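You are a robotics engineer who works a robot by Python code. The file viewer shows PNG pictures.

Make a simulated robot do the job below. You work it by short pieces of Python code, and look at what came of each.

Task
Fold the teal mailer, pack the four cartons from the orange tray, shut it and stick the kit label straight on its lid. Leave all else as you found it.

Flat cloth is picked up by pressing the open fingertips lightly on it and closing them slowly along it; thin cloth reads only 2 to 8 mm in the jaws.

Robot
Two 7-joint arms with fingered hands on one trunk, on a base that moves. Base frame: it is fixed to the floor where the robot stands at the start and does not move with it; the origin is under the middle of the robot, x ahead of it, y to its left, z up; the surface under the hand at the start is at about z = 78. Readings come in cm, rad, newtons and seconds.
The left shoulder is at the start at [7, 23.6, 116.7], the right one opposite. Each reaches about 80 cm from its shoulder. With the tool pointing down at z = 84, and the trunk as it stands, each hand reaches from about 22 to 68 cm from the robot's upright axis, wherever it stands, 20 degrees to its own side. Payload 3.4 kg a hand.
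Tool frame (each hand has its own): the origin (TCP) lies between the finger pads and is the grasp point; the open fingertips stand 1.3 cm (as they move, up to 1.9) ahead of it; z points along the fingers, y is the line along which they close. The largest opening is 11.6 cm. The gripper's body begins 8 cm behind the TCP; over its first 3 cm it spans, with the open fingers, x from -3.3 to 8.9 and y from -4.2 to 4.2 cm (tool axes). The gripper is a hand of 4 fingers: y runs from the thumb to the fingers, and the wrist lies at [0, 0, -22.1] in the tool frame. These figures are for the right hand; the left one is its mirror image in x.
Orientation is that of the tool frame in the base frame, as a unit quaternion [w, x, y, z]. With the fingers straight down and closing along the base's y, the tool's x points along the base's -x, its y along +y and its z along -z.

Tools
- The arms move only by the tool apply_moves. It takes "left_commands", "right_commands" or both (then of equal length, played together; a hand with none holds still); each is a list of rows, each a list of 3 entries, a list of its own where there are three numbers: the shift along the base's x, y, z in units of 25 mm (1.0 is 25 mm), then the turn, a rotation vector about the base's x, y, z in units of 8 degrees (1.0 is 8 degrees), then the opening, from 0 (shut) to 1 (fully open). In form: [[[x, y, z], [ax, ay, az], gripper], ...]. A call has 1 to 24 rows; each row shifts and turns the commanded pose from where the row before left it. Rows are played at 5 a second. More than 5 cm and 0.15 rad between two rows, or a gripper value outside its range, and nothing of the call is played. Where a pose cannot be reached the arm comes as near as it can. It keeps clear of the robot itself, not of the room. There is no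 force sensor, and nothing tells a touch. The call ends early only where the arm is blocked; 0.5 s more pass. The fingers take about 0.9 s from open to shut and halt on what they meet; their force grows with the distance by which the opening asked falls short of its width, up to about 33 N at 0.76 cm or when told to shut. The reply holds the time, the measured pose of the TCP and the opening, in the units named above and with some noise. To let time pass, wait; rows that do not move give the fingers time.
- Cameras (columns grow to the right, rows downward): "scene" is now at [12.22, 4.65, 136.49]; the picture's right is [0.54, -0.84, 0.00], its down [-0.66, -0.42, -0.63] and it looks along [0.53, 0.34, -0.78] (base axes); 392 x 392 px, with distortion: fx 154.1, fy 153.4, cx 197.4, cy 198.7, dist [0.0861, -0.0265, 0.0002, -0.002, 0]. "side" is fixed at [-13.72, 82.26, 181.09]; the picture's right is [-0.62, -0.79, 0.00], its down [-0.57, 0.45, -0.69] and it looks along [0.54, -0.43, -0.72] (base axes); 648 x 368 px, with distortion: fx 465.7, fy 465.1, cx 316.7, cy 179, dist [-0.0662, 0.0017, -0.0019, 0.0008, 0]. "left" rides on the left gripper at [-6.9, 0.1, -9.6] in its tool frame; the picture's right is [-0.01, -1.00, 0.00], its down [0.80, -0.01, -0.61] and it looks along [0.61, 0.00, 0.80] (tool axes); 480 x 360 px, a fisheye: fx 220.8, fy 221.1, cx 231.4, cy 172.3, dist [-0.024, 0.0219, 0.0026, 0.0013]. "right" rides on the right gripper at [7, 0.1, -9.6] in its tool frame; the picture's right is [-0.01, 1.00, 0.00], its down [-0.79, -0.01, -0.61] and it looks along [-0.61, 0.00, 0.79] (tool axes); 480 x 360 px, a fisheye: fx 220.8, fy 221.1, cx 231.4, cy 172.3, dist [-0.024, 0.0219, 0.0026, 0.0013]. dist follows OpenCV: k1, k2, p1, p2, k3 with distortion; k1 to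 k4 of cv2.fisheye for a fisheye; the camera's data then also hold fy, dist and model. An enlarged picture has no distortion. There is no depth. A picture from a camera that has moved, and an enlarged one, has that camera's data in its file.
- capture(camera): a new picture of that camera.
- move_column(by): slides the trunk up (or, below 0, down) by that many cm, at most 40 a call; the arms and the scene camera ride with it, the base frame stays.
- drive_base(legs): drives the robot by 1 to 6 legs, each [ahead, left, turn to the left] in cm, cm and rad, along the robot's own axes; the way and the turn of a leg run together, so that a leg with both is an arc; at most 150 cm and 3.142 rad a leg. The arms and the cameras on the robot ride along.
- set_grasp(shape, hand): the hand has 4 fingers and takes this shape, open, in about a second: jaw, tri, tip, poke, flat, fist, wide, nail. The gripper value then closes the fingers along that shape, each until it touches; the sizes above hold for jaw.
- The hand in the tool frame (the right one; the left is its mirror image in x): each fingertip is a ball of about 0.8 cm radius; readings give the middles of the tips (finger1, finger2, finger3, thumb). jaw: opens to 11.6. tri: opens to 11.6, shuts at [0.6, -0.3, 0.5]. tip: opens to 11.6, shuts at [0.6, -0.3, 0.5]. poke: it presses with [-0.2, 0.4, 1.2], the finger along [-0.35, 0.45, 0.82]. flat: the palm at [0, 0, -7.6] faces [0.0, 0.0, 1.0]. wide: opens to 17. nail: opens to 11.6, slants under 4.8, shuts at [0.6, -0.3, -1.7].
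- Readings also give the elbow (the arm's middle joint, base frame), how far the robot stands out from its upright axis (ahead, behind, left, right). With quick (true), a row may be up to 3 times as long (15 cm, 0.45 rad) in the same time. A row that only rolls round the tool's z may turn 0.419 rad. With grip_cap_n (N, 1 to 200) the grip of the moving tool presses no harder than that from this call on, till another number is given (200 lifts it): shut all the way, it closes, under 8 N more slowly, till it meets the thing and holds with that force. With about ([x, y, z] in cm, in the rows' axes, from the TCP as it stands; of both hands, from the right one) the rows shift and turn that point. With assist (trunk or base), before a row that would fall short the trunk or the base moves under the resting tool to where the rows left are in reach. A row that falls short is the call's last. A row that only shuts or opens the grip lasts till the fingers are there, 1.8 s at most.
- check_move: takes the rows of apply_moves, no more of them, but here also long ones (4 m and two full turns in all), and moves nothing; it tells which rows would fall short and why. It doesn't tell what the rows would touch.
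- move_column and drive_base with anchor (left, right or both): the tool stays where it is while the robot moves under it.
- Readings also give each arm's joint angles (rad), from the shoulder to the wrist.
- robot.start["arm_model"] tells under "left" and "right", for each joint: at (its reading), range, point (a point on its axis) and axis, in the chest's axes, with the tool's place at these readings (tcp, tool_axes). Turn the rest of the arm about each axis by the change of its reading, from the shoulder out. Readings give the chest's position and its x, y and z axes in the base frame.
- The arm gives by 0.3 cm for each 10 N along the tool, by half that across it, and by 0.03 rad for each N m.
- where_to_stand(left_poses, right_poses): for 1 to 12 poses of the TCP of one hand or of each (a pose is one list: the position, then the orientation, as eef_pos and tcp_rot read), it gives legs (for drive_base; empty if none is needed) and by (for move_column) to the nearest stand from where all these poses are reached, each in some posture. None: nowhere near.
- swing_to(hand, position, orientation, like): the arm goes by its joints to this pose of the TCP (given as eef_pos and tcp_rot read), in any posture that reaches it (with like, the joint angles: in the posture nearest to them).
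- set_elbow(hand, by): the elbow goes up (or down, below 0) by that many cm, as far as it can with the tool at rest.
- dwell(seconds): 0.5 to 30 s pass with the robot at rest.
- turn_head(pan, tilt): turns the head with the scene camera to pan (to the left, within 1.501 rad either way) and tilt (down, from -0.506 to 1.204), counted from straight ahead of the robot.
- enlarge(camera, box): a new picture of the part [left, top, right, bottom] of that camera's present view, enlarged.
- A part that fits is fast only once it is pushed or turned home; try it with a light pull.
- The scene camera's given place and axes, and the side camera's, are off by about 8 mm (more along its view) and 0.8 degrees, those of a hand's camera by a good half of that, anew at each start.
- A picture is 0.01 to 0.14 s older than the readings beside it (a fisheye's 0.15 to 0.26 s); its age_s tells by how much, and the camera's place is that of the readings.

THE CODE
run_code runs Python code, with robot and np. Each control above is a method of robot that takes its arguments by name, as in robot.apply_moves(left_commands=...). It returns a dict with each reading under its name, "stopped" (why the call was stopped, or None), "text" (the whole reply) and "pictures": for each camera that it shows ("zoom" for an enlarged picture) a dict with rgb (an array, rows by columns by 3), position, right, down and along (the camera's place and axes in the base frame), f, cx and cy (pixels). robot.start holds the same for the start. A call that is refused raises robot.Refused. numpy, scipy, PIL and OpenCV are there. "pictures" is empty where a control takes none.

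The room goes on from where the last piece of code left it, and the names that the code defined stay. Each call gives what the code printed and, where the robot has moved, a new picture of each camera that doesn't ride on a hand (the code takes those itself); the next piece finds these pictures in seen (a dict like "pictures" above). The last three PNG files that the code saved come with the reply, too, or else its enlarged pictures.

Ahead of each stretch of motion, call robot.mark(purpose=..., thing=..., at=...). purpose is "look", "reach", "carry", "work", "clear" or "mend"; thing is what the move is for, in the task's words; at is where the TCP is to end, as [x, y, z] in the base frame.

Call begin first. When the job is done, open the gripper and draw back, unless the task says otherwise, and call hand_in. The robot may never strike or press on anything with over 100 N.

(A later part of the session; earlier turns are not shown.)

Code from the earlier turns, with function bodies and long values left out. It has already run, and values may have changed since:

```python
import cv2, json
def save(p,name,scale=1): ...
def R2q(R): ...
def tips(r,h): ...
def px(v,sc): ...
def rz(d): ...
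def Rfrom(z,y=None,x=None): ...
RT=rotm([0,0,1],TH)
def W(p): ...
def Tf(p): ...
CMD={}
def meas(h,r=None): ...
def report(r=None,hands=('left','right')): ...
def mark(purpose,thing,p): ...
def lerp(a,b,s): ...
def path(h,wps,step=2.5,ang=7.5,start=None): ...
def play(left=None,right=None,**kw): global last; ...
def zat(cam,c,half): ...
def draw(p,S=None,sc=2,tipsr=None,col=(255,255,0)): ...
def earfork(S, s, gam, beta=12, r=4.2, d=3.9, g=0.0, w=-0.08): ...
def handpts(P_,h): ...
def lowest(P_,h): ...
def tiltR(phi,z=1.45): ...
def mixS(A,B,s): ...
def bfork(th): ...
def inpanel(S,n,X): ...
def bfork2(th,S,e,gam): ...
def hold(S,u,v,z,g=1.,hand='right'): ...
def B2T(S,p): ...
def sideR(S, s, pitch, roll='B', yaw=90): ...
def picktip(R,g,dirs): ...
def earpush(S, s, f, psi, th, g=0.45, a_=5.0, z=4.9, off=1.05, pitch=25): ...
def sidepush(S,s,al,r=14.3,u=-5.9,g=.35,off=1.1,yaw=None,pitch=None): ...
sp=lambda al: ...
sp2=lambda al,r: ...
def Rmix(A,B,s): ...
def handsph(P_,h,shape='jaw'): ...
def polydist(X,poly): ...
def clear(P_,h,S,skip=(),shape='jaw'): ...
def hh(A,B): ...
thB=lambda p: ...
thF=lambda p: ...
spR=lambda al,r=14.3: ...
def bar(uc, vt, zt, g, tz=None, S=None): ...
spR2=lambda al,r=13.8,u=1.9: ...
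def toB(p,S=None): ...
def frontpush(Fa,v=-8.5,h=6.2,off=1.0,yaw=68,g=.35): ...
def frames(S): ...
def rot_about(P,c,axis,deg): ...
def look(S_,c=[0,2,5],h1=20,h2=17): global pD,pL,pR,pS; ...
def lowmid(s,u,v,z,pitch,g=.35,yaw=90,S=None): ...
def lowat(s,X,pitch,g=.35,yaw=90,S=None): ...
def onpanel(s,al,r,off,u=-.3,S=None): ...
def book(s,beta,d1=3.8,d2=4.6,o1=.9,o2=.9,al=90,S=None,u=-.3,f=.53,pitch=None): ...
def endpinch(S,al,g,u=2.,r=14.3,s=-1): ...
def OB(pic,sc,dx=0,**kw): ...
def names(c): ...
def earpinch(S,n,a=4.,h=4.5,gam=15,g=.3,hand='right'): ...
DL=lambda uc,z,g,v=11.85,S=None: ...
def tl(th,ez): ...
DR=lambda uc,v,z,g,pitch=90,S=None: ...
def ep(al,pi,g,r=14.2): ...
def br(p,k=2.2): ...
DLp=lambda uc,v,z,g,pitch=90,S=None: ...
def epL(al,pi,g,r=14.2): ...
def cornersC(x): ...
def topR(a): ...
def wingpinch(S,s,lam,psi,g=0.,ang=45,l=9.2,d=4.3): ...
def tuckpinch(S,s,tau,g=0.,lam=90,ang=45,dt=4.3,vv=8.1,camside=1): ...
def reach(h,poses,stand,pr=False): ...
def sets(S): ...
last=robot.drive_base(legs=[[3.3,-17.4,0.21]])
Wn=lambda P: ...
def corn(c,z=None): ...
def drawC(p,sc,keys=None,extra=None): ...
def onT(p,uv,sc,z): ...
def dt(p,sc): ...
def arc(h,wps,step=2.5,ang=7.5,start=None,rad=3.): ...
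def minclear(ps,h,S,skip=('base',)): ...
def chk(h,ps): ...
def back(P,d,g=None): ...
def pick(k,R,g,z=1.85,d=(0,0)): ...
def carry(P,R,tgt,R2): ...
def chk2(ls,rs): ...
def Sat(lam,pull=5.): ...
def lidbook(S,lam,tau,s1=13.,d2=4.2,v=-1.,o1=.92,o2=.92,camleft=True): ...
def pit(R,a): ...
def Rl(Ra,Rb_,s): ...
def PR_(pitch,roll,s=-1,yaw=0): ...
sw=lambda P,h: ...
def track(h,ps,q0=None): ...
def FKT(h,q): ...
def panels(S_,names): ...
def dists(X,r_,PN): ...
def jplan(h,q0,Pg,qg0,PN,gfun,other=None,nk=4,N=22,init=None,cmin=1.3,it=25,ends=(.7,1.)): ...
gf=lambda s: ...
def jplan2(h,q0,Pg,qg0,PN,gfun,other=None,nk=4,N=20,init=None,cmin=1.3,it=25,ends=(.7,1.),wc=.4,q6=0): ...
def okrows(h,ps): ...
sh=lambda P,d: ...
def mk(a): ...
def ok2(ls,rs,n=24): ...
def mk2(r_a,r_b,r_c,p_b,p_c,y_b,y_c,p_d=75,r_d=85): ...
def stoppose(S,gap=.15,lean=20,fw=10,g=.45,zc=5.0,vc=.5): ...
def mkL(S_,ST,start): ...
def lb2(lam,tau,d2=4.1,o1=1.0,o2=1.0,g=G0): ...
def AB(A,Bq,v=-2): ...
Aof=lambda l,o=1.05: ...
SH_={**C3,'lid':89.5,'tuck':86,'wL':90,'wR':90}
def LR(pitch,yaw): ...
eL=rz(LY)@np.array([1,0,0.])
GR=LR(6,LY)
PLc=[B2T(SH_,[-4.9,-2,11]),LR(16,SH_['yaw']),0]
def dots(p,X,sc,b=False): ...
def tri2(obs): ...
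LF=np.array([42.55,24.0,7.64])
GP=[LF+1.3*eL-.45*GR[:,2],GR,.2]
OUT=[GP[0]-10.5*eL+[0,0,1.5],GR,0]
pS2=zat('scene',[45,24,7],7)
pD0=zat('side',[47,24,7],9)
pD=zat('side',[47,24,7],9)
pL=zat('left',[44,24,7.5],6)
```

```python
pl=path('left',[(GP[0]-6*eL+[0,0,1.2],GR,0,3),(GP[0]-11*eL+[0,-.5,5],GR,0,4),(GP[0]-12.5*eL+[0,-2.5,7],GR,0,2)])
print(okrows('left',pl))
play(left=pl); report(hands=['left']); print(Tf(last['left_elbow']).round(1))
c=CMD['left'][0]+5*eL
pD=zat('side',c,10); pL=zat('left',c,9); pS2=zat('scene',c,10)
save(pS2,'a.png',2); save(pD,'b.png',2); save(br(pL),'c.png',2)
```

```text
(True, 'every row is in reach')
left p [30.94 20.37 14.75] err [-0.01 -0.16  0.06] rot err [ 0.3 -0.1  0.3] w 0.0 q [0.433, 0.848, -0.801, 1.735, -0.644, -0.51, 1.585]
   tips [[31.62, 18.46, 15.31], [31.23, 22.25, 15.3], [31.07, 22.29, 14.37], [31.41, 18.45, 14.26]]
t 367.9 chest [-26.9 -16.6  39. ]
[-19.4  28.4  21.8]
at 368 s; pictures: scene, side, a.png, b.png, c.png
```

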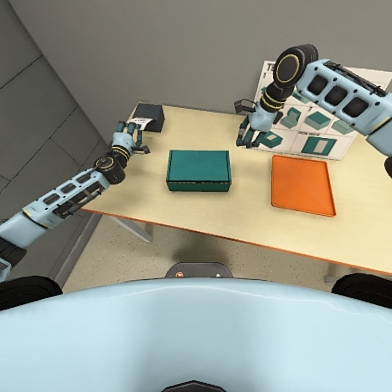

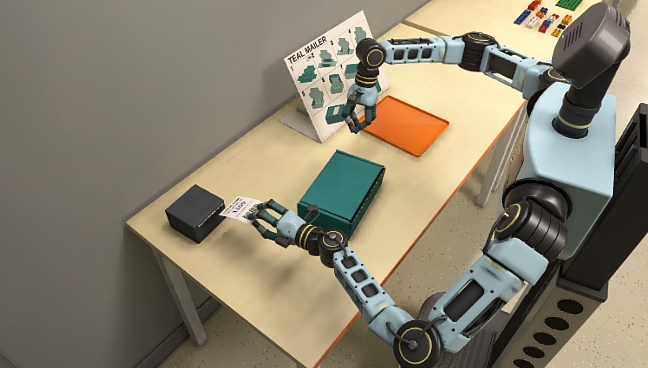

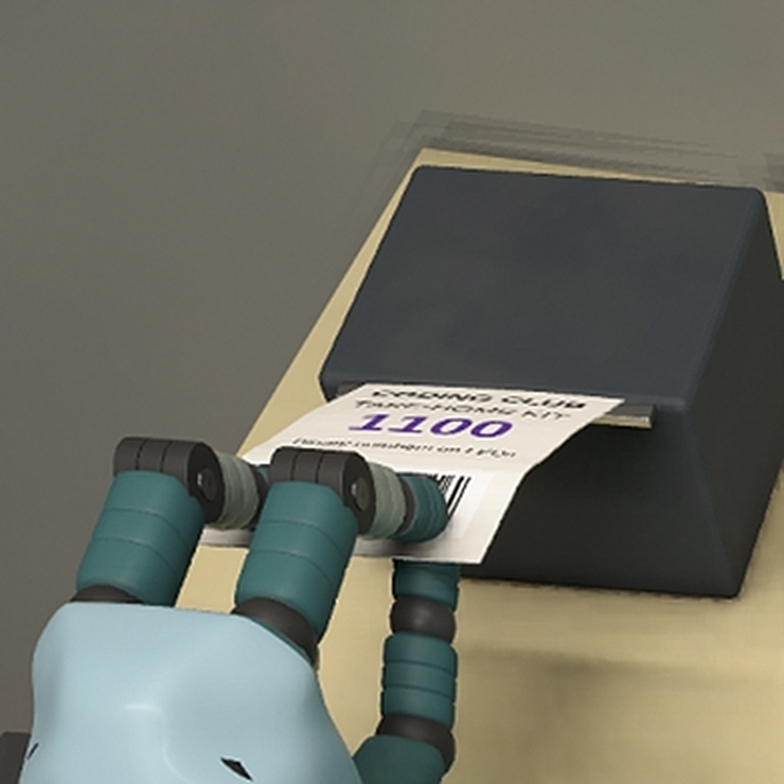

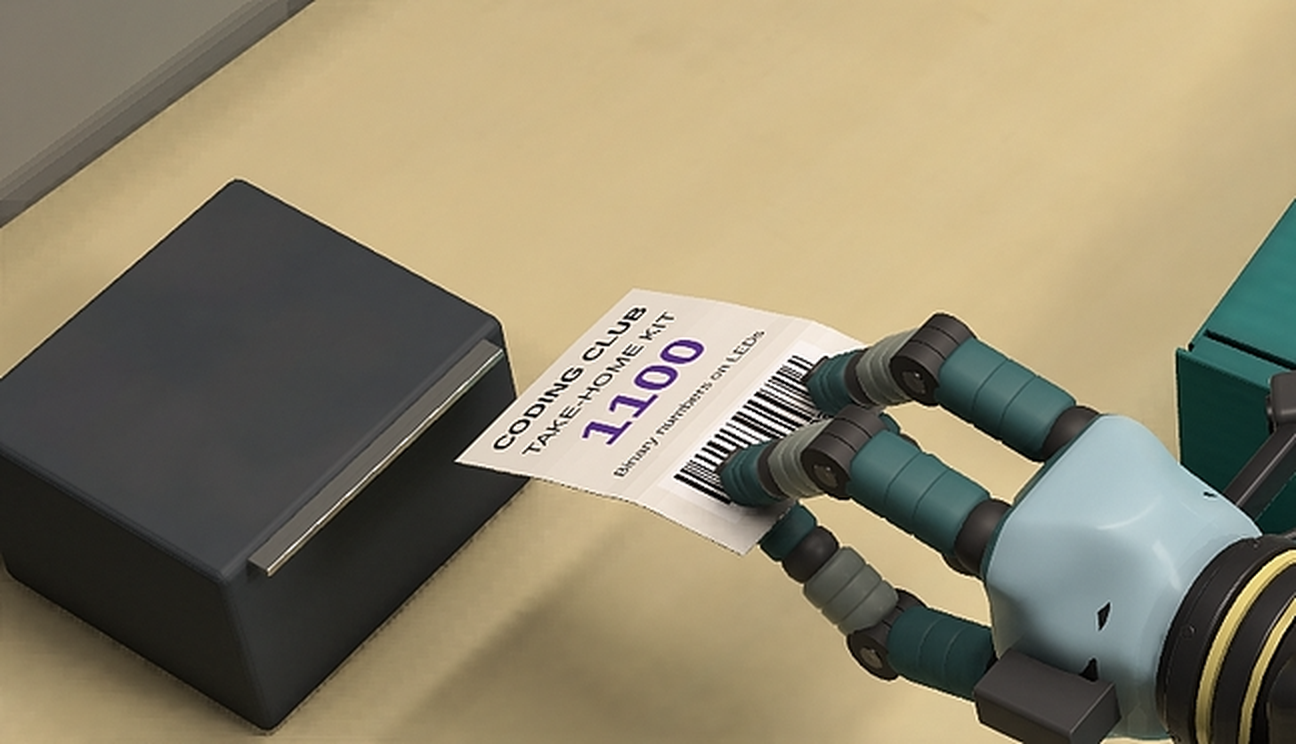

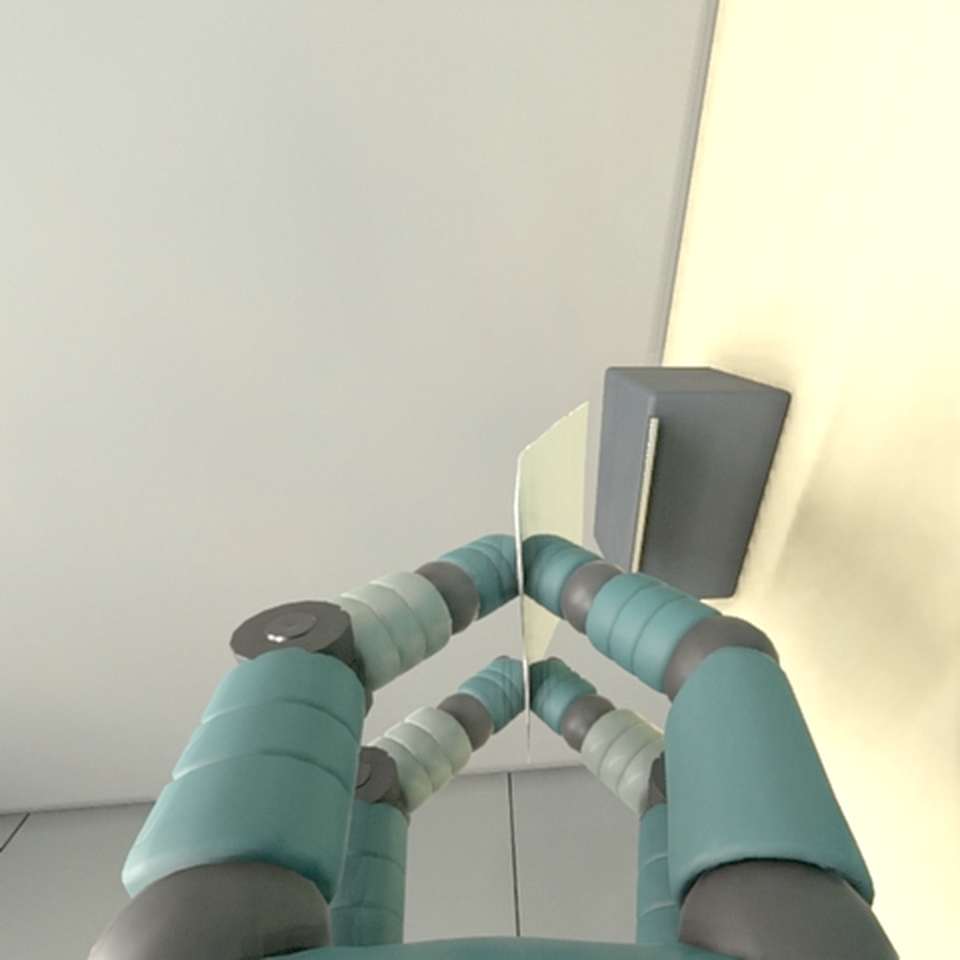

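```python
p_,R_=meas('left')
LC={}
for k,o in dict(BR=[(pL,(587,402)),(pD,(634,289)),(pS2,(625,398))],BL=[(pD,(454,461)),(pS2,(364,383))],FR=[(pS2,(484,563)),(pL,(521,577))],FL=[(pD,(742,554)),(pL,(528,765))],HR=[(pS2,(527,470)),(pD,(812,321)),(pL,(519,455))]).items():
    X,r=tri2([(a,px(b,2)) for a,b in o]); LC[k]=X; print(k,X,r,'tool',((X-p_)@R_).round(2))
d=LC['BL']-LC['BR']; print('far edge heading',np.degrees(np.arctan2(-d[0],d[1])),np.linalg.norm(d))
pS=zat('scene',B2T(SH_,[0,0,6]),14); pD=zat('side',B2T(SH_,[0,0,6]),13); pR=zat('right',B2T(SH_,[0,0,8]),13)
save(draw({**pS,'rgb':br(pS)},None,2),'a.png'); save(draw({**pD,'rgb':br(pD)},None,2),'b.png'); save(draw({**pR,'rgb':br(pR)},SH_,2),'c.png')
```

```text
BR [41.01 17.4  11.67] [0.11, 0.08, 0.09] tool [-3.86 -2.04 10.04]
BL [40.44 25.06 11.44] [0.05, 0.05] tool [ 3.82 -2.3  10.17]
FR [29.92 17.   14.91] [0.67, 0.67] tool [-3.26  0.04 -1.32]
FL [29.83 24.1  14.83] [0.07, 0.07] tool [ 3.82 -0.02 -0.77]
HR [34.12 16.88 14.62] [0.09, 0.06, 0.08] tool [-3.75  0.18  2.86]
far edge heading 4.255680740655508 7.68462100561895
at 368 s; pictures: a.png, b.png, c.png
```

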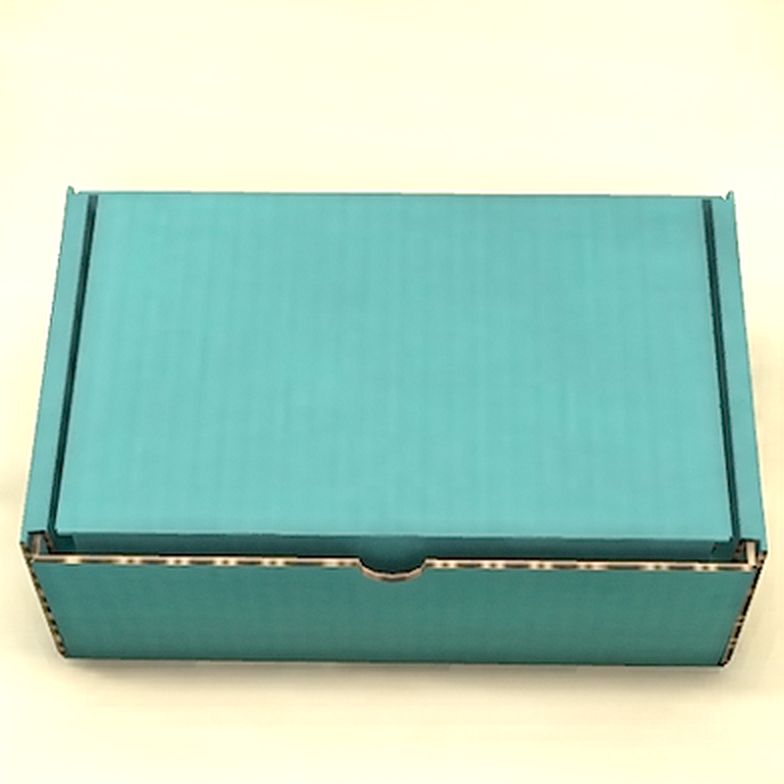

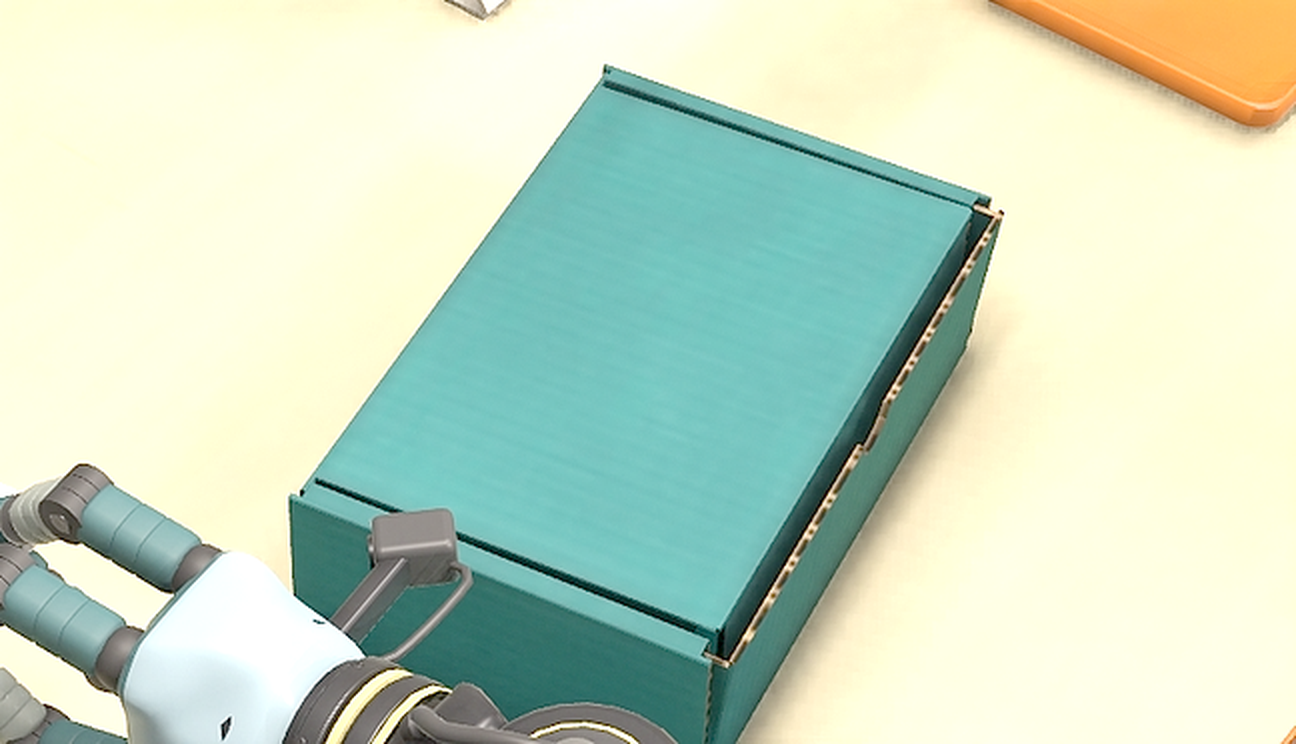

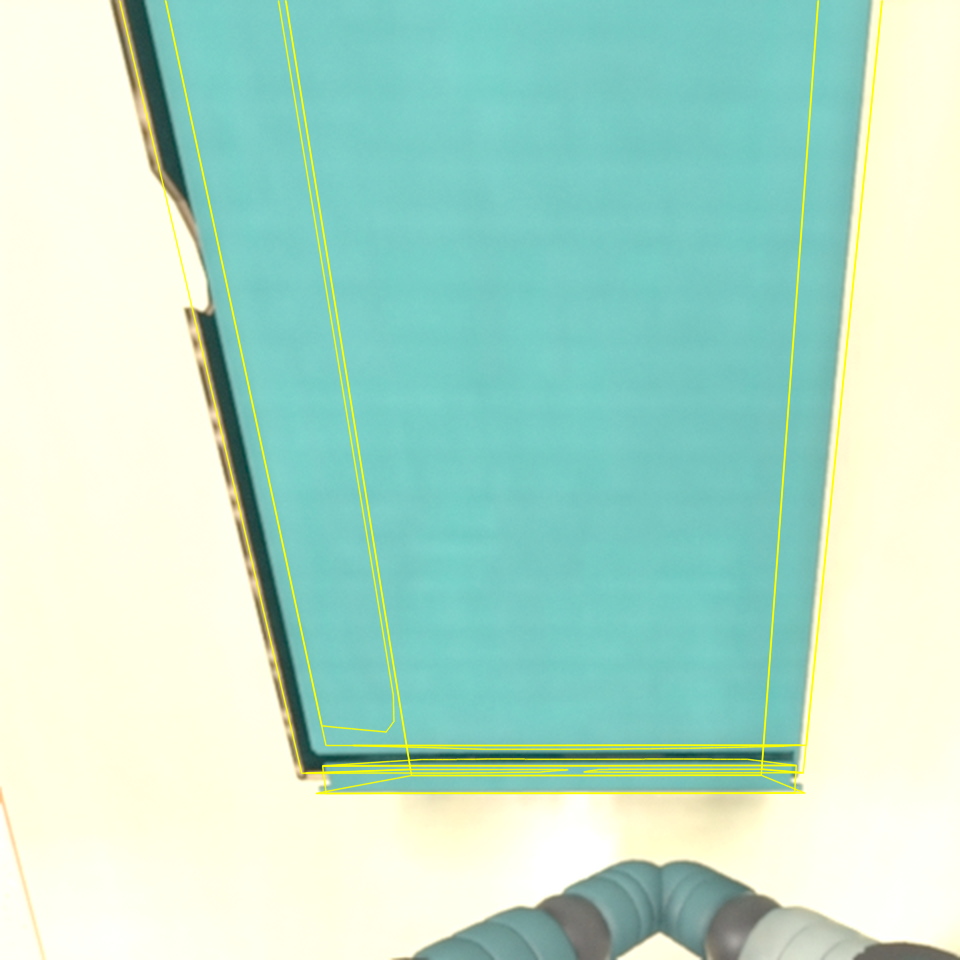

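```python
LD={}
for k,(a,b) in dict(BL=((97,195),(320,478)),BR=((702,199),(604,88)),FR=((731,539),(971,208)),FL=((56,531),(720,629))).items():
    X,r=tri2([(pS,px(a,2)),(pD,px(b,2))]); LD[k]=X; print(k,X,r,toB(X,SH_).round(2),'scene@8',toB(onT(pS,a,2,8.0),SH_).round(2),'side@8',toB(onT(pD,b,2,8.0),SH_).round(2))
print('right cam FR',toB(onT(pR,(312,751),2,8.0),SH_).round(2),'BR',toB(onT(pR,(797,751),2,8.0),SH_).round(2),'back edge far',toB(onT(pR,(869,10),2,8.0),SH_).round(2),'front edge far',toB(onT(pR,(148,10),2,8.0),SH_).round(2))
hd=lambda a,b: np.degrees(np.arctan2(-(a-b)[0],(a-b)[1]))
print(hd(LD['BL'],LD['BR']),hd(LD['FL'],LD['FR']),SH_['yaw'])
```

```text
BL [29.09  5.99  7.98] [0.01, 0.01] [ 7.22 11.1   7.98] scene@8 [ 7.18 11.1   8.  ] side@8 [ 7.22 11.11  8.  ]
BR [ 33.31 -15.71   7.85] [0.04, 0.04] [  7.42 -11.     7.85] scene@8 [  7.33 -11.     8.  ] side@8 [  7.32 -10.82   8.  ]
FR [ 18.78 -18.53   8.07] [0.07, 0.07] [ -7.38 -11.13   8.07] scene@8 [ -7.41 -11.12   8.  ] side@8 [ -7.29 -11.27   8.  ]
FL [14.52  3.12  8.22] [0.03, 0.03] [-7.63 10.93  8.22] scene@8 [-7.52 10.99  8.  ] side@8 [-7.54 10.75  8.  ]
right cam FR [ -7.64 -11.22   8.  ] BR [  7.45 -11.23   8.  ] back edge far [7.46 2.83 8.  ] front edge far [-7.58  2.86  8.  ]
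11.004954271082498 11.131695356057161 10.47
at 368 s; pictures: none, as the robot has not moved
```

```python
Hm=cv2.getPerspectiveTransform(np.float32([[300,254],[851,331],[667,657],[148,577]]),np.float32([[-12.22,7.93],[12.22,7.93],[12.22,-7.93],[-12.22,-7.93]]))
print(cv2.perspectiveTransform(np.float32([[[510,331],[680,355],[551,594],[391,568]]]),Hm).round(2))
c0=B2T(SH_,[-.15,-.05,0]); LID={**SH_,'u':c0[0],'v':c0[1],'yaw':10.8}
TV=-2.05; UF=5.72; ZL=8.02
def lay(p,h,D,dv=0,du=0,dyaw=0,g=0):
    R=LR(p,LID['yaw']+.25+dyaw); return [B2T(LID,[UF-D+du,TV+dv,ZL+h])-.45*R[:,2],R,g]
HV=lay(15,5.3+1.6,8.45)
pl=arc('left',[([25,9,16.5],LR(11,8),0),(HV[0]+[-.3,1.5,1],HV[1],0),HV],step=2.0,rad=2)
print(len(pl),okrows('left',pl+[lay(15,5.3,8.45),lay(22,3.4,9.4),lay(30,1.7,9.75)]),min(hh(P,CMD['right']) for P in pl),clear(lay(30,1.7,9.75),'left',LID))
mark('carry','kit label',lay(30,1.7,9.75)[0])
play(left=pl); report(hands=['left']); print(Tf(last['left_elbow']).round(1))
c=B2T(LID,[1,-2,10])
pD=zat('side',c,10); pS=zat('scene',c,13); pR=zat('right',c,10); pL=zat('left',c,9)
TG=np.array([B2T(LID,[a*UF,TV+b*3.8,ZL]) for a,b in ((1,1),(1,-1),(-1,-1),(-1,1))])
save(dots(pS,TG,2),'a.png'); save(dots(pD,TG,2),'b.png'); save(np.concatenate([dots(pR,TG,2),dots(pL,TG,2)],1),'c.png')
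```

```text
[[[-1.76  5.85]
  [ 5.81  5.86]
  [ 5.8  -5.8 ]
  [-1.68 -5.73]]]
16 (True, 'every row is in reach') (9.4, 'tip', 'tip') (-0.1, 'F', 'fin')
left p [21.36 -9.12 14.93] err [ 0.21 -0.2  -0.11] rot err [ 0.2  0.2 -0.1] w 0.0 q [0.4, 0.194, -1.201, 1.937, -0.771, -1.398, 1.196]
   tips [[22.32, -10.93, 15.4], [21.54, -7.2, 15.39], [21.05, -7.22, 14.38], [21.98, -10.8, 14.42]]
t 372.5 chest [-26.9 -16.9  38.9]
[-14.6  12.9  14.2]
at 373 s; pictures: scene, side, a.png, b.png, c.png
```

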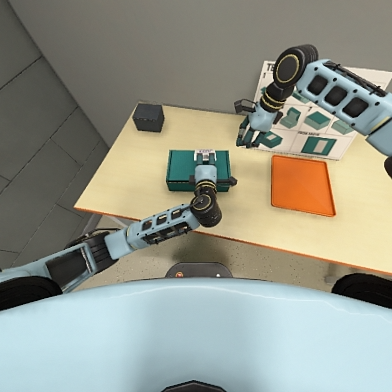

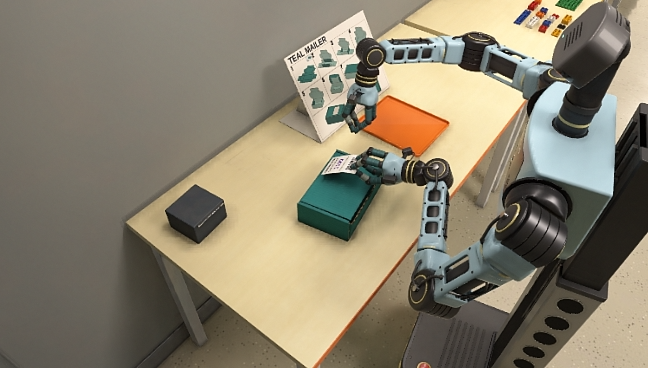

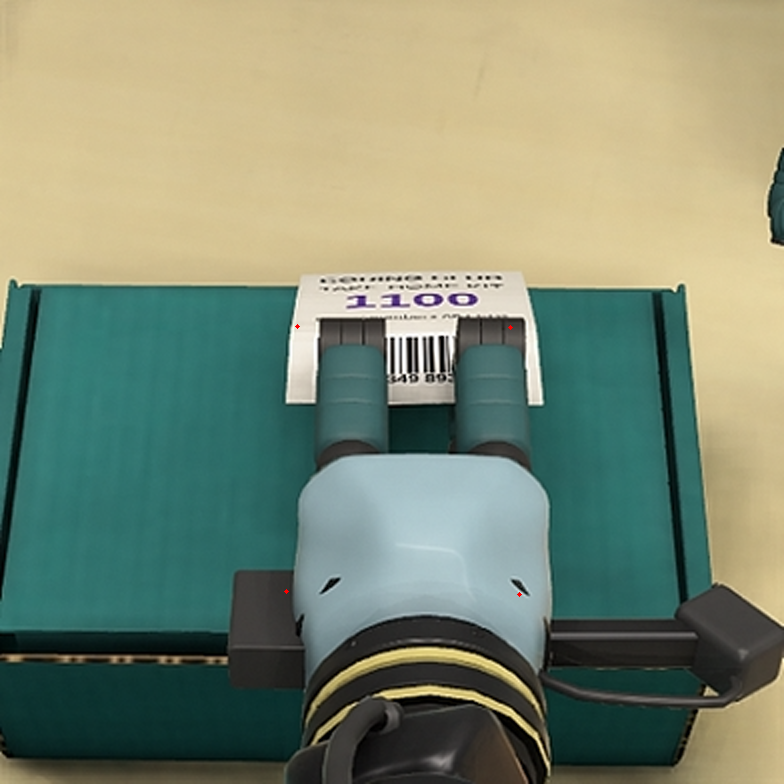

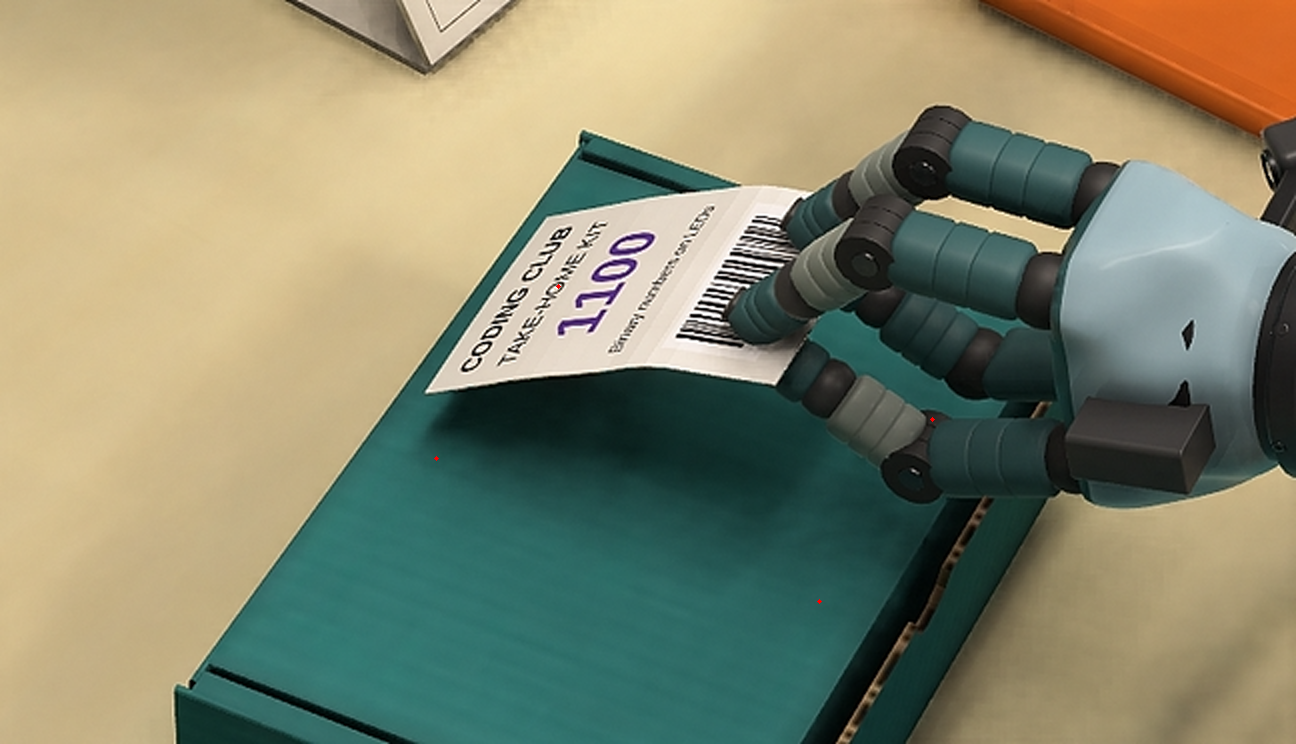

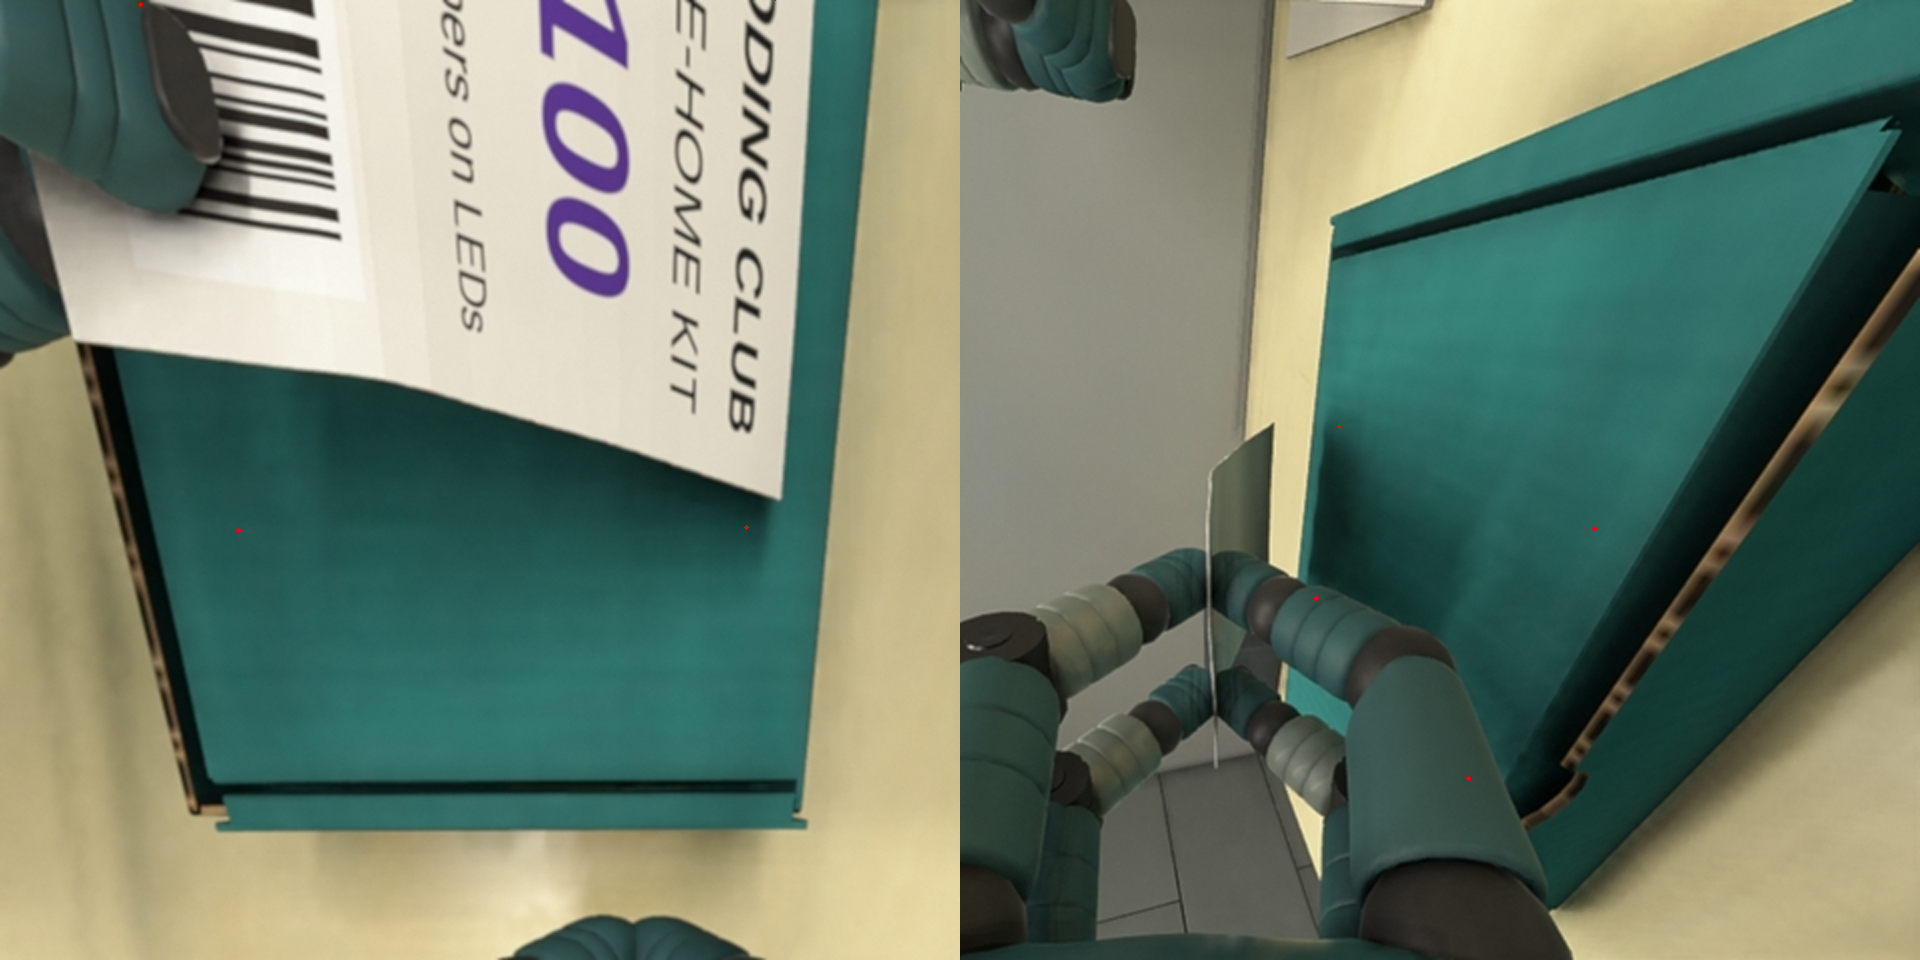

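```python
LC={}
for k,o in dict(BR=[(pS,(523,271)),(pD,(547,217)),(pR,(781,499)),(pL,(313,423))],BL=[(pS,(301,273)),(pD,(425,393))],FL=[(pS,(286,403)),(pD,(776,385))],FR=[(pS,(544,405)),(pR,(75,342))]).items():
    X,r=tri2([(a,px(b,2)) for a,b in o]); LC[k]=X; print(k,toB(X,LID).round(2),r)
print('BR by scene+side',toB(tri2([(pS,px((523,271),2)),(pD,px((547,217),2))])[0],LID).round(2))
print('lid by same pics: BL',toB(tri2([(pS,px((38,287),2)),(pD,px((212,665),2))])[0],LID).round(2),'BR',toB(tri2([(pS,px((652,291),2)),(pD,px((581,159),2))])[0],LID).round(2))
print('pinch',toB(Tf(tips(last,'left')).mean(0),LID).round(2))
```

```text
BR [ 6.08 -6.04 10.47] [0.1, 0.14, 0.12, 0.16]
BL [ 6.16  1.55 10.14] [0.0, 0.0]
FL [-3.95  1.57 15.17] [0.01, 0.01]
FR [-4.06 -6.03 15.28] [0.0, 0.0]
BR by scene+side [ 6.27 -6.15 10.19]
lid by same pics: BL [ 7.48 11.17  8.03] BR [  7.51 -10.99   7.96]
pinch [-2.62 -2.27 14.9 ]
at 373 s; pictures: none, as the robot has not moved
```

```python
def lay2(p,h,D=None):
    if D is None:
        a=np.arcsin((h-2.43*np.sin(np.radians(p)))/7.64); D=2.43*np.cos(np.radians(p))+7.64*np.cos(a)-.06
    return lay(p,h+.08,D,dv=.3,du=-.13)
pl=[lay2(15,6.0,8.77),lay2(15,5.2,8.77),lay2(15,4.8,8.77),lay2(15,4.6,8.78)]
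play(left=pl); report(hands=['left'])
c=B2T(LID,[1,-2,10]); pD=zat('side',c,10); pS=zat('scene',c,13); pR=zat('right',c,10); pL=zat('left',c,9)
TG=np.array([B2T(LID,[a*UF,TV+.09+b*3.8,ZL]) for a,b in ((1,1),(1,-1),(-1,-1),(-1,1))])
save(dots(pS,TG,2),'a.png'); save(dots(pD,TG,2),'b.png'); save(np.concatenate([dots(pR,TG,2),dots(pL,TG,2)],1),'c.png')
```

```text
left p [20.68 -8.91 12.82] err [ 0.04 -0.2   0.  ] rot err [ 0.2  0.2 -0.1] w 0.0 q [0.38, 0.222, -1.227, 1.906, -0.803, -1.372, 1.262]
   tips [[21.64, -10.72, 13.29], [20.86, -7.0, 13.28], [20.37, -7.01, 12.27], [21.3, -10.59, 12.31]]
t 373.8 chest [-26.9 -16.9  38.9]
at 374 s; pictures: scene, side, a.png, b.png, c.png
```

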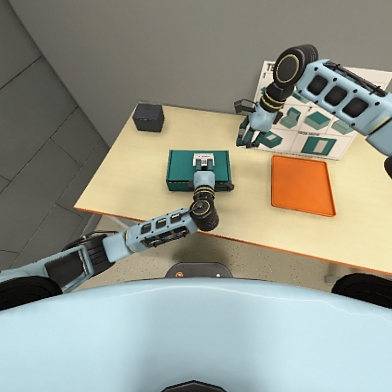

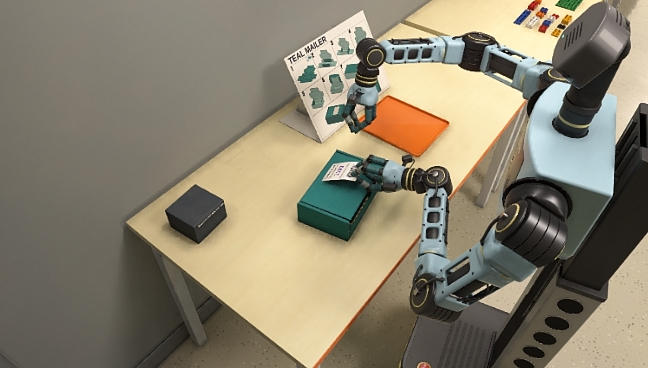

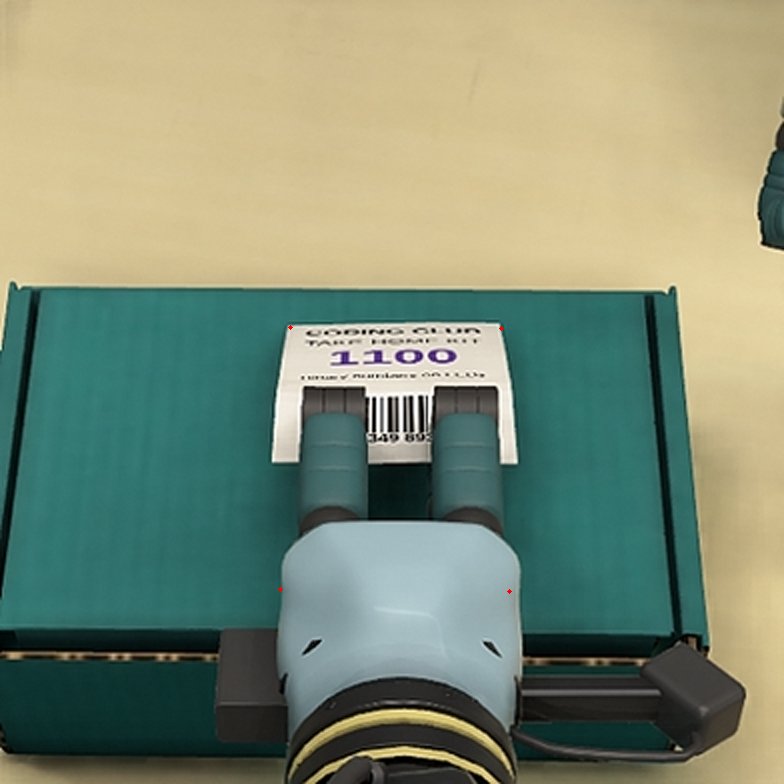

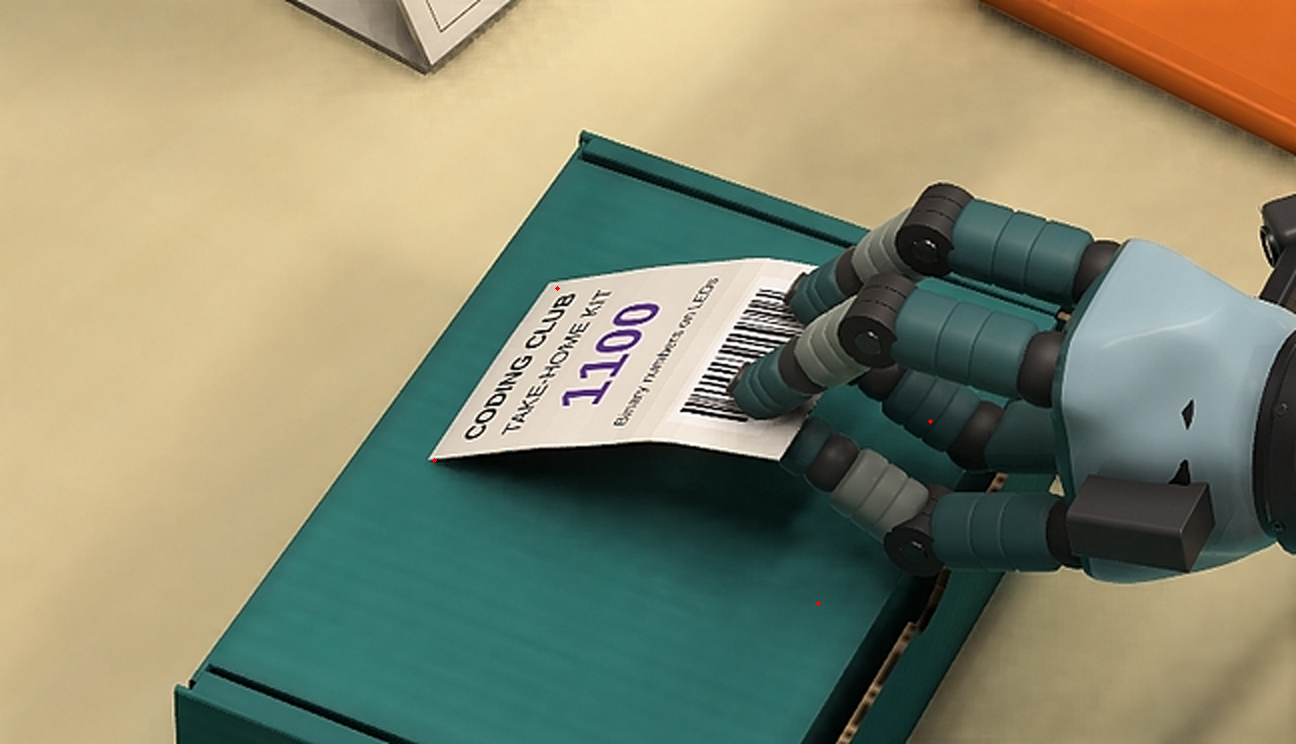

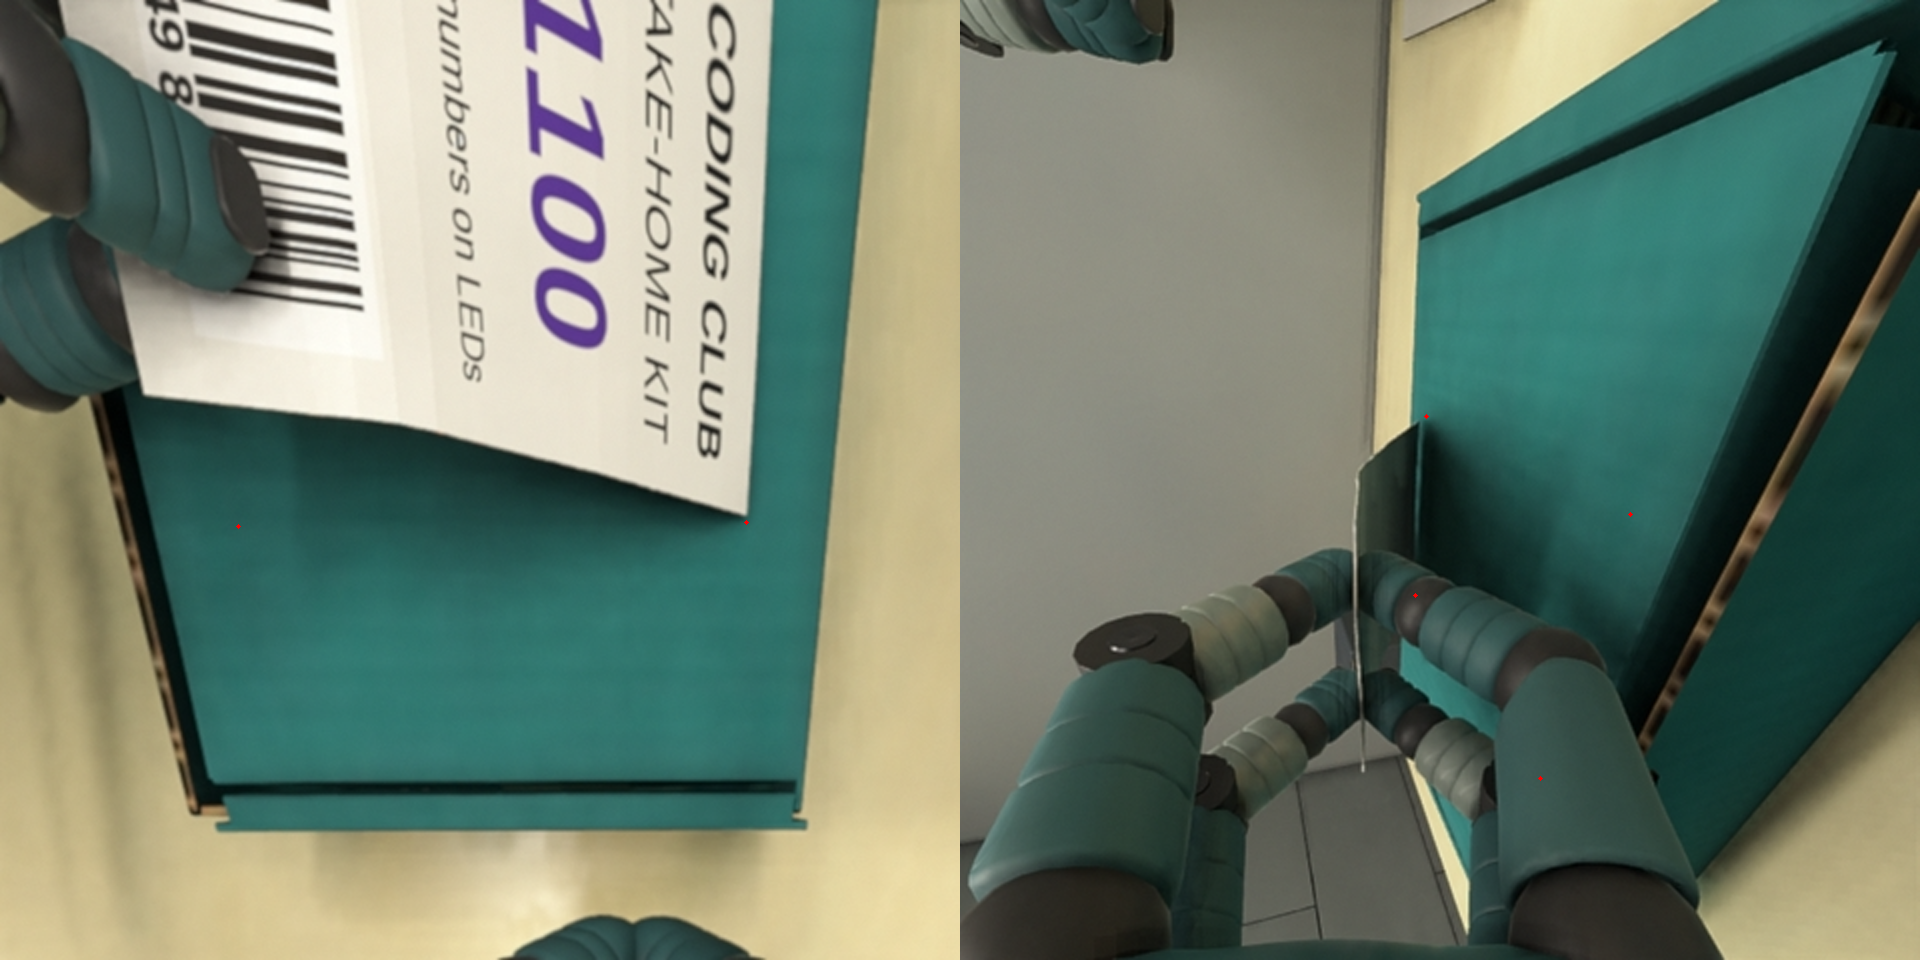

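```python
pl=[lay2(17,4.2,9.0)]+[lay2(p,h) for p,h in ((20,3.65),(23,3.15),(26,2.7),(29,2.3),(32,2.0),(34,1.8))]
RD=rz(LID['yaw'])@Rfrom([0,0,-1],x=[0,1,0])
PRS=lambda u,v,z,g=0: [B2T(LID,[u,v,z]),RD,g]
VC=TV+.09
pr=arc('right',[PRS(4.2,VC-2.5,14),PRS(3.9,VC,11.5)],step=2.2,rad=1.5)
print(len(pr),ok2(pl,pr+[PRS(3.9,VC,9.3)]),hh(pl[-1],PRS(3.9,VC,9.3)),min(hh(pl[min(i,6)],P) for i,P in enumerate(pr)))
play(left=pl,right=pr); report()
c=B2T(LID,[1,-2,9]); pD=zat('side',c,8); pS=zat('scene',c,13); pR=zat('right',c,7); pL=zat('left',c,8)
save(dots(pS,TG,2),'a.png'); save(dots(pD,TG,2),'b.png'); save(np.concatenate([dots(pR,TG,2),dots(pL,TG,2)],1),'c.png')
```

```text
7 (True, 'every row is in reach\nleft ') (2.3, 'fin', 'pip') (3.2, 'fin', 'pip')
left p [20.01 -8.84 10.07] err [ 0.09  0.02 -0.08] rot err [-0.   0.   0.2] w 0.0 q [0.379, 0.15, -1.101, 1.934, -0.457, -1.508, 1.063]
   tips [[21.1, -10.62, 10.33], [20.29, -6.9, 10.33], [19.67, -7.05, 9.49], [20.46, -10.55, 9.5]]
right p [28.14 -7.35 11.48] err [ 0.07  0.16 -0.02] rot err [-1.1 -0.5 -0.1] w 0.0 q [1.433, 0.105, -1.508, 0.993, 1.41, -1.546, 0.913]
   tips [[28.28, -5.44, 11.07], [29.01, -9.17, 11.02], [28.06, -9.32, 11.12], [27.43, -5.64, 11.17]]
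t 375.8 chest [-26.9 -17.   38.9]
at 376 s; pictures: scene, side, a.png, b.png, c.png
```

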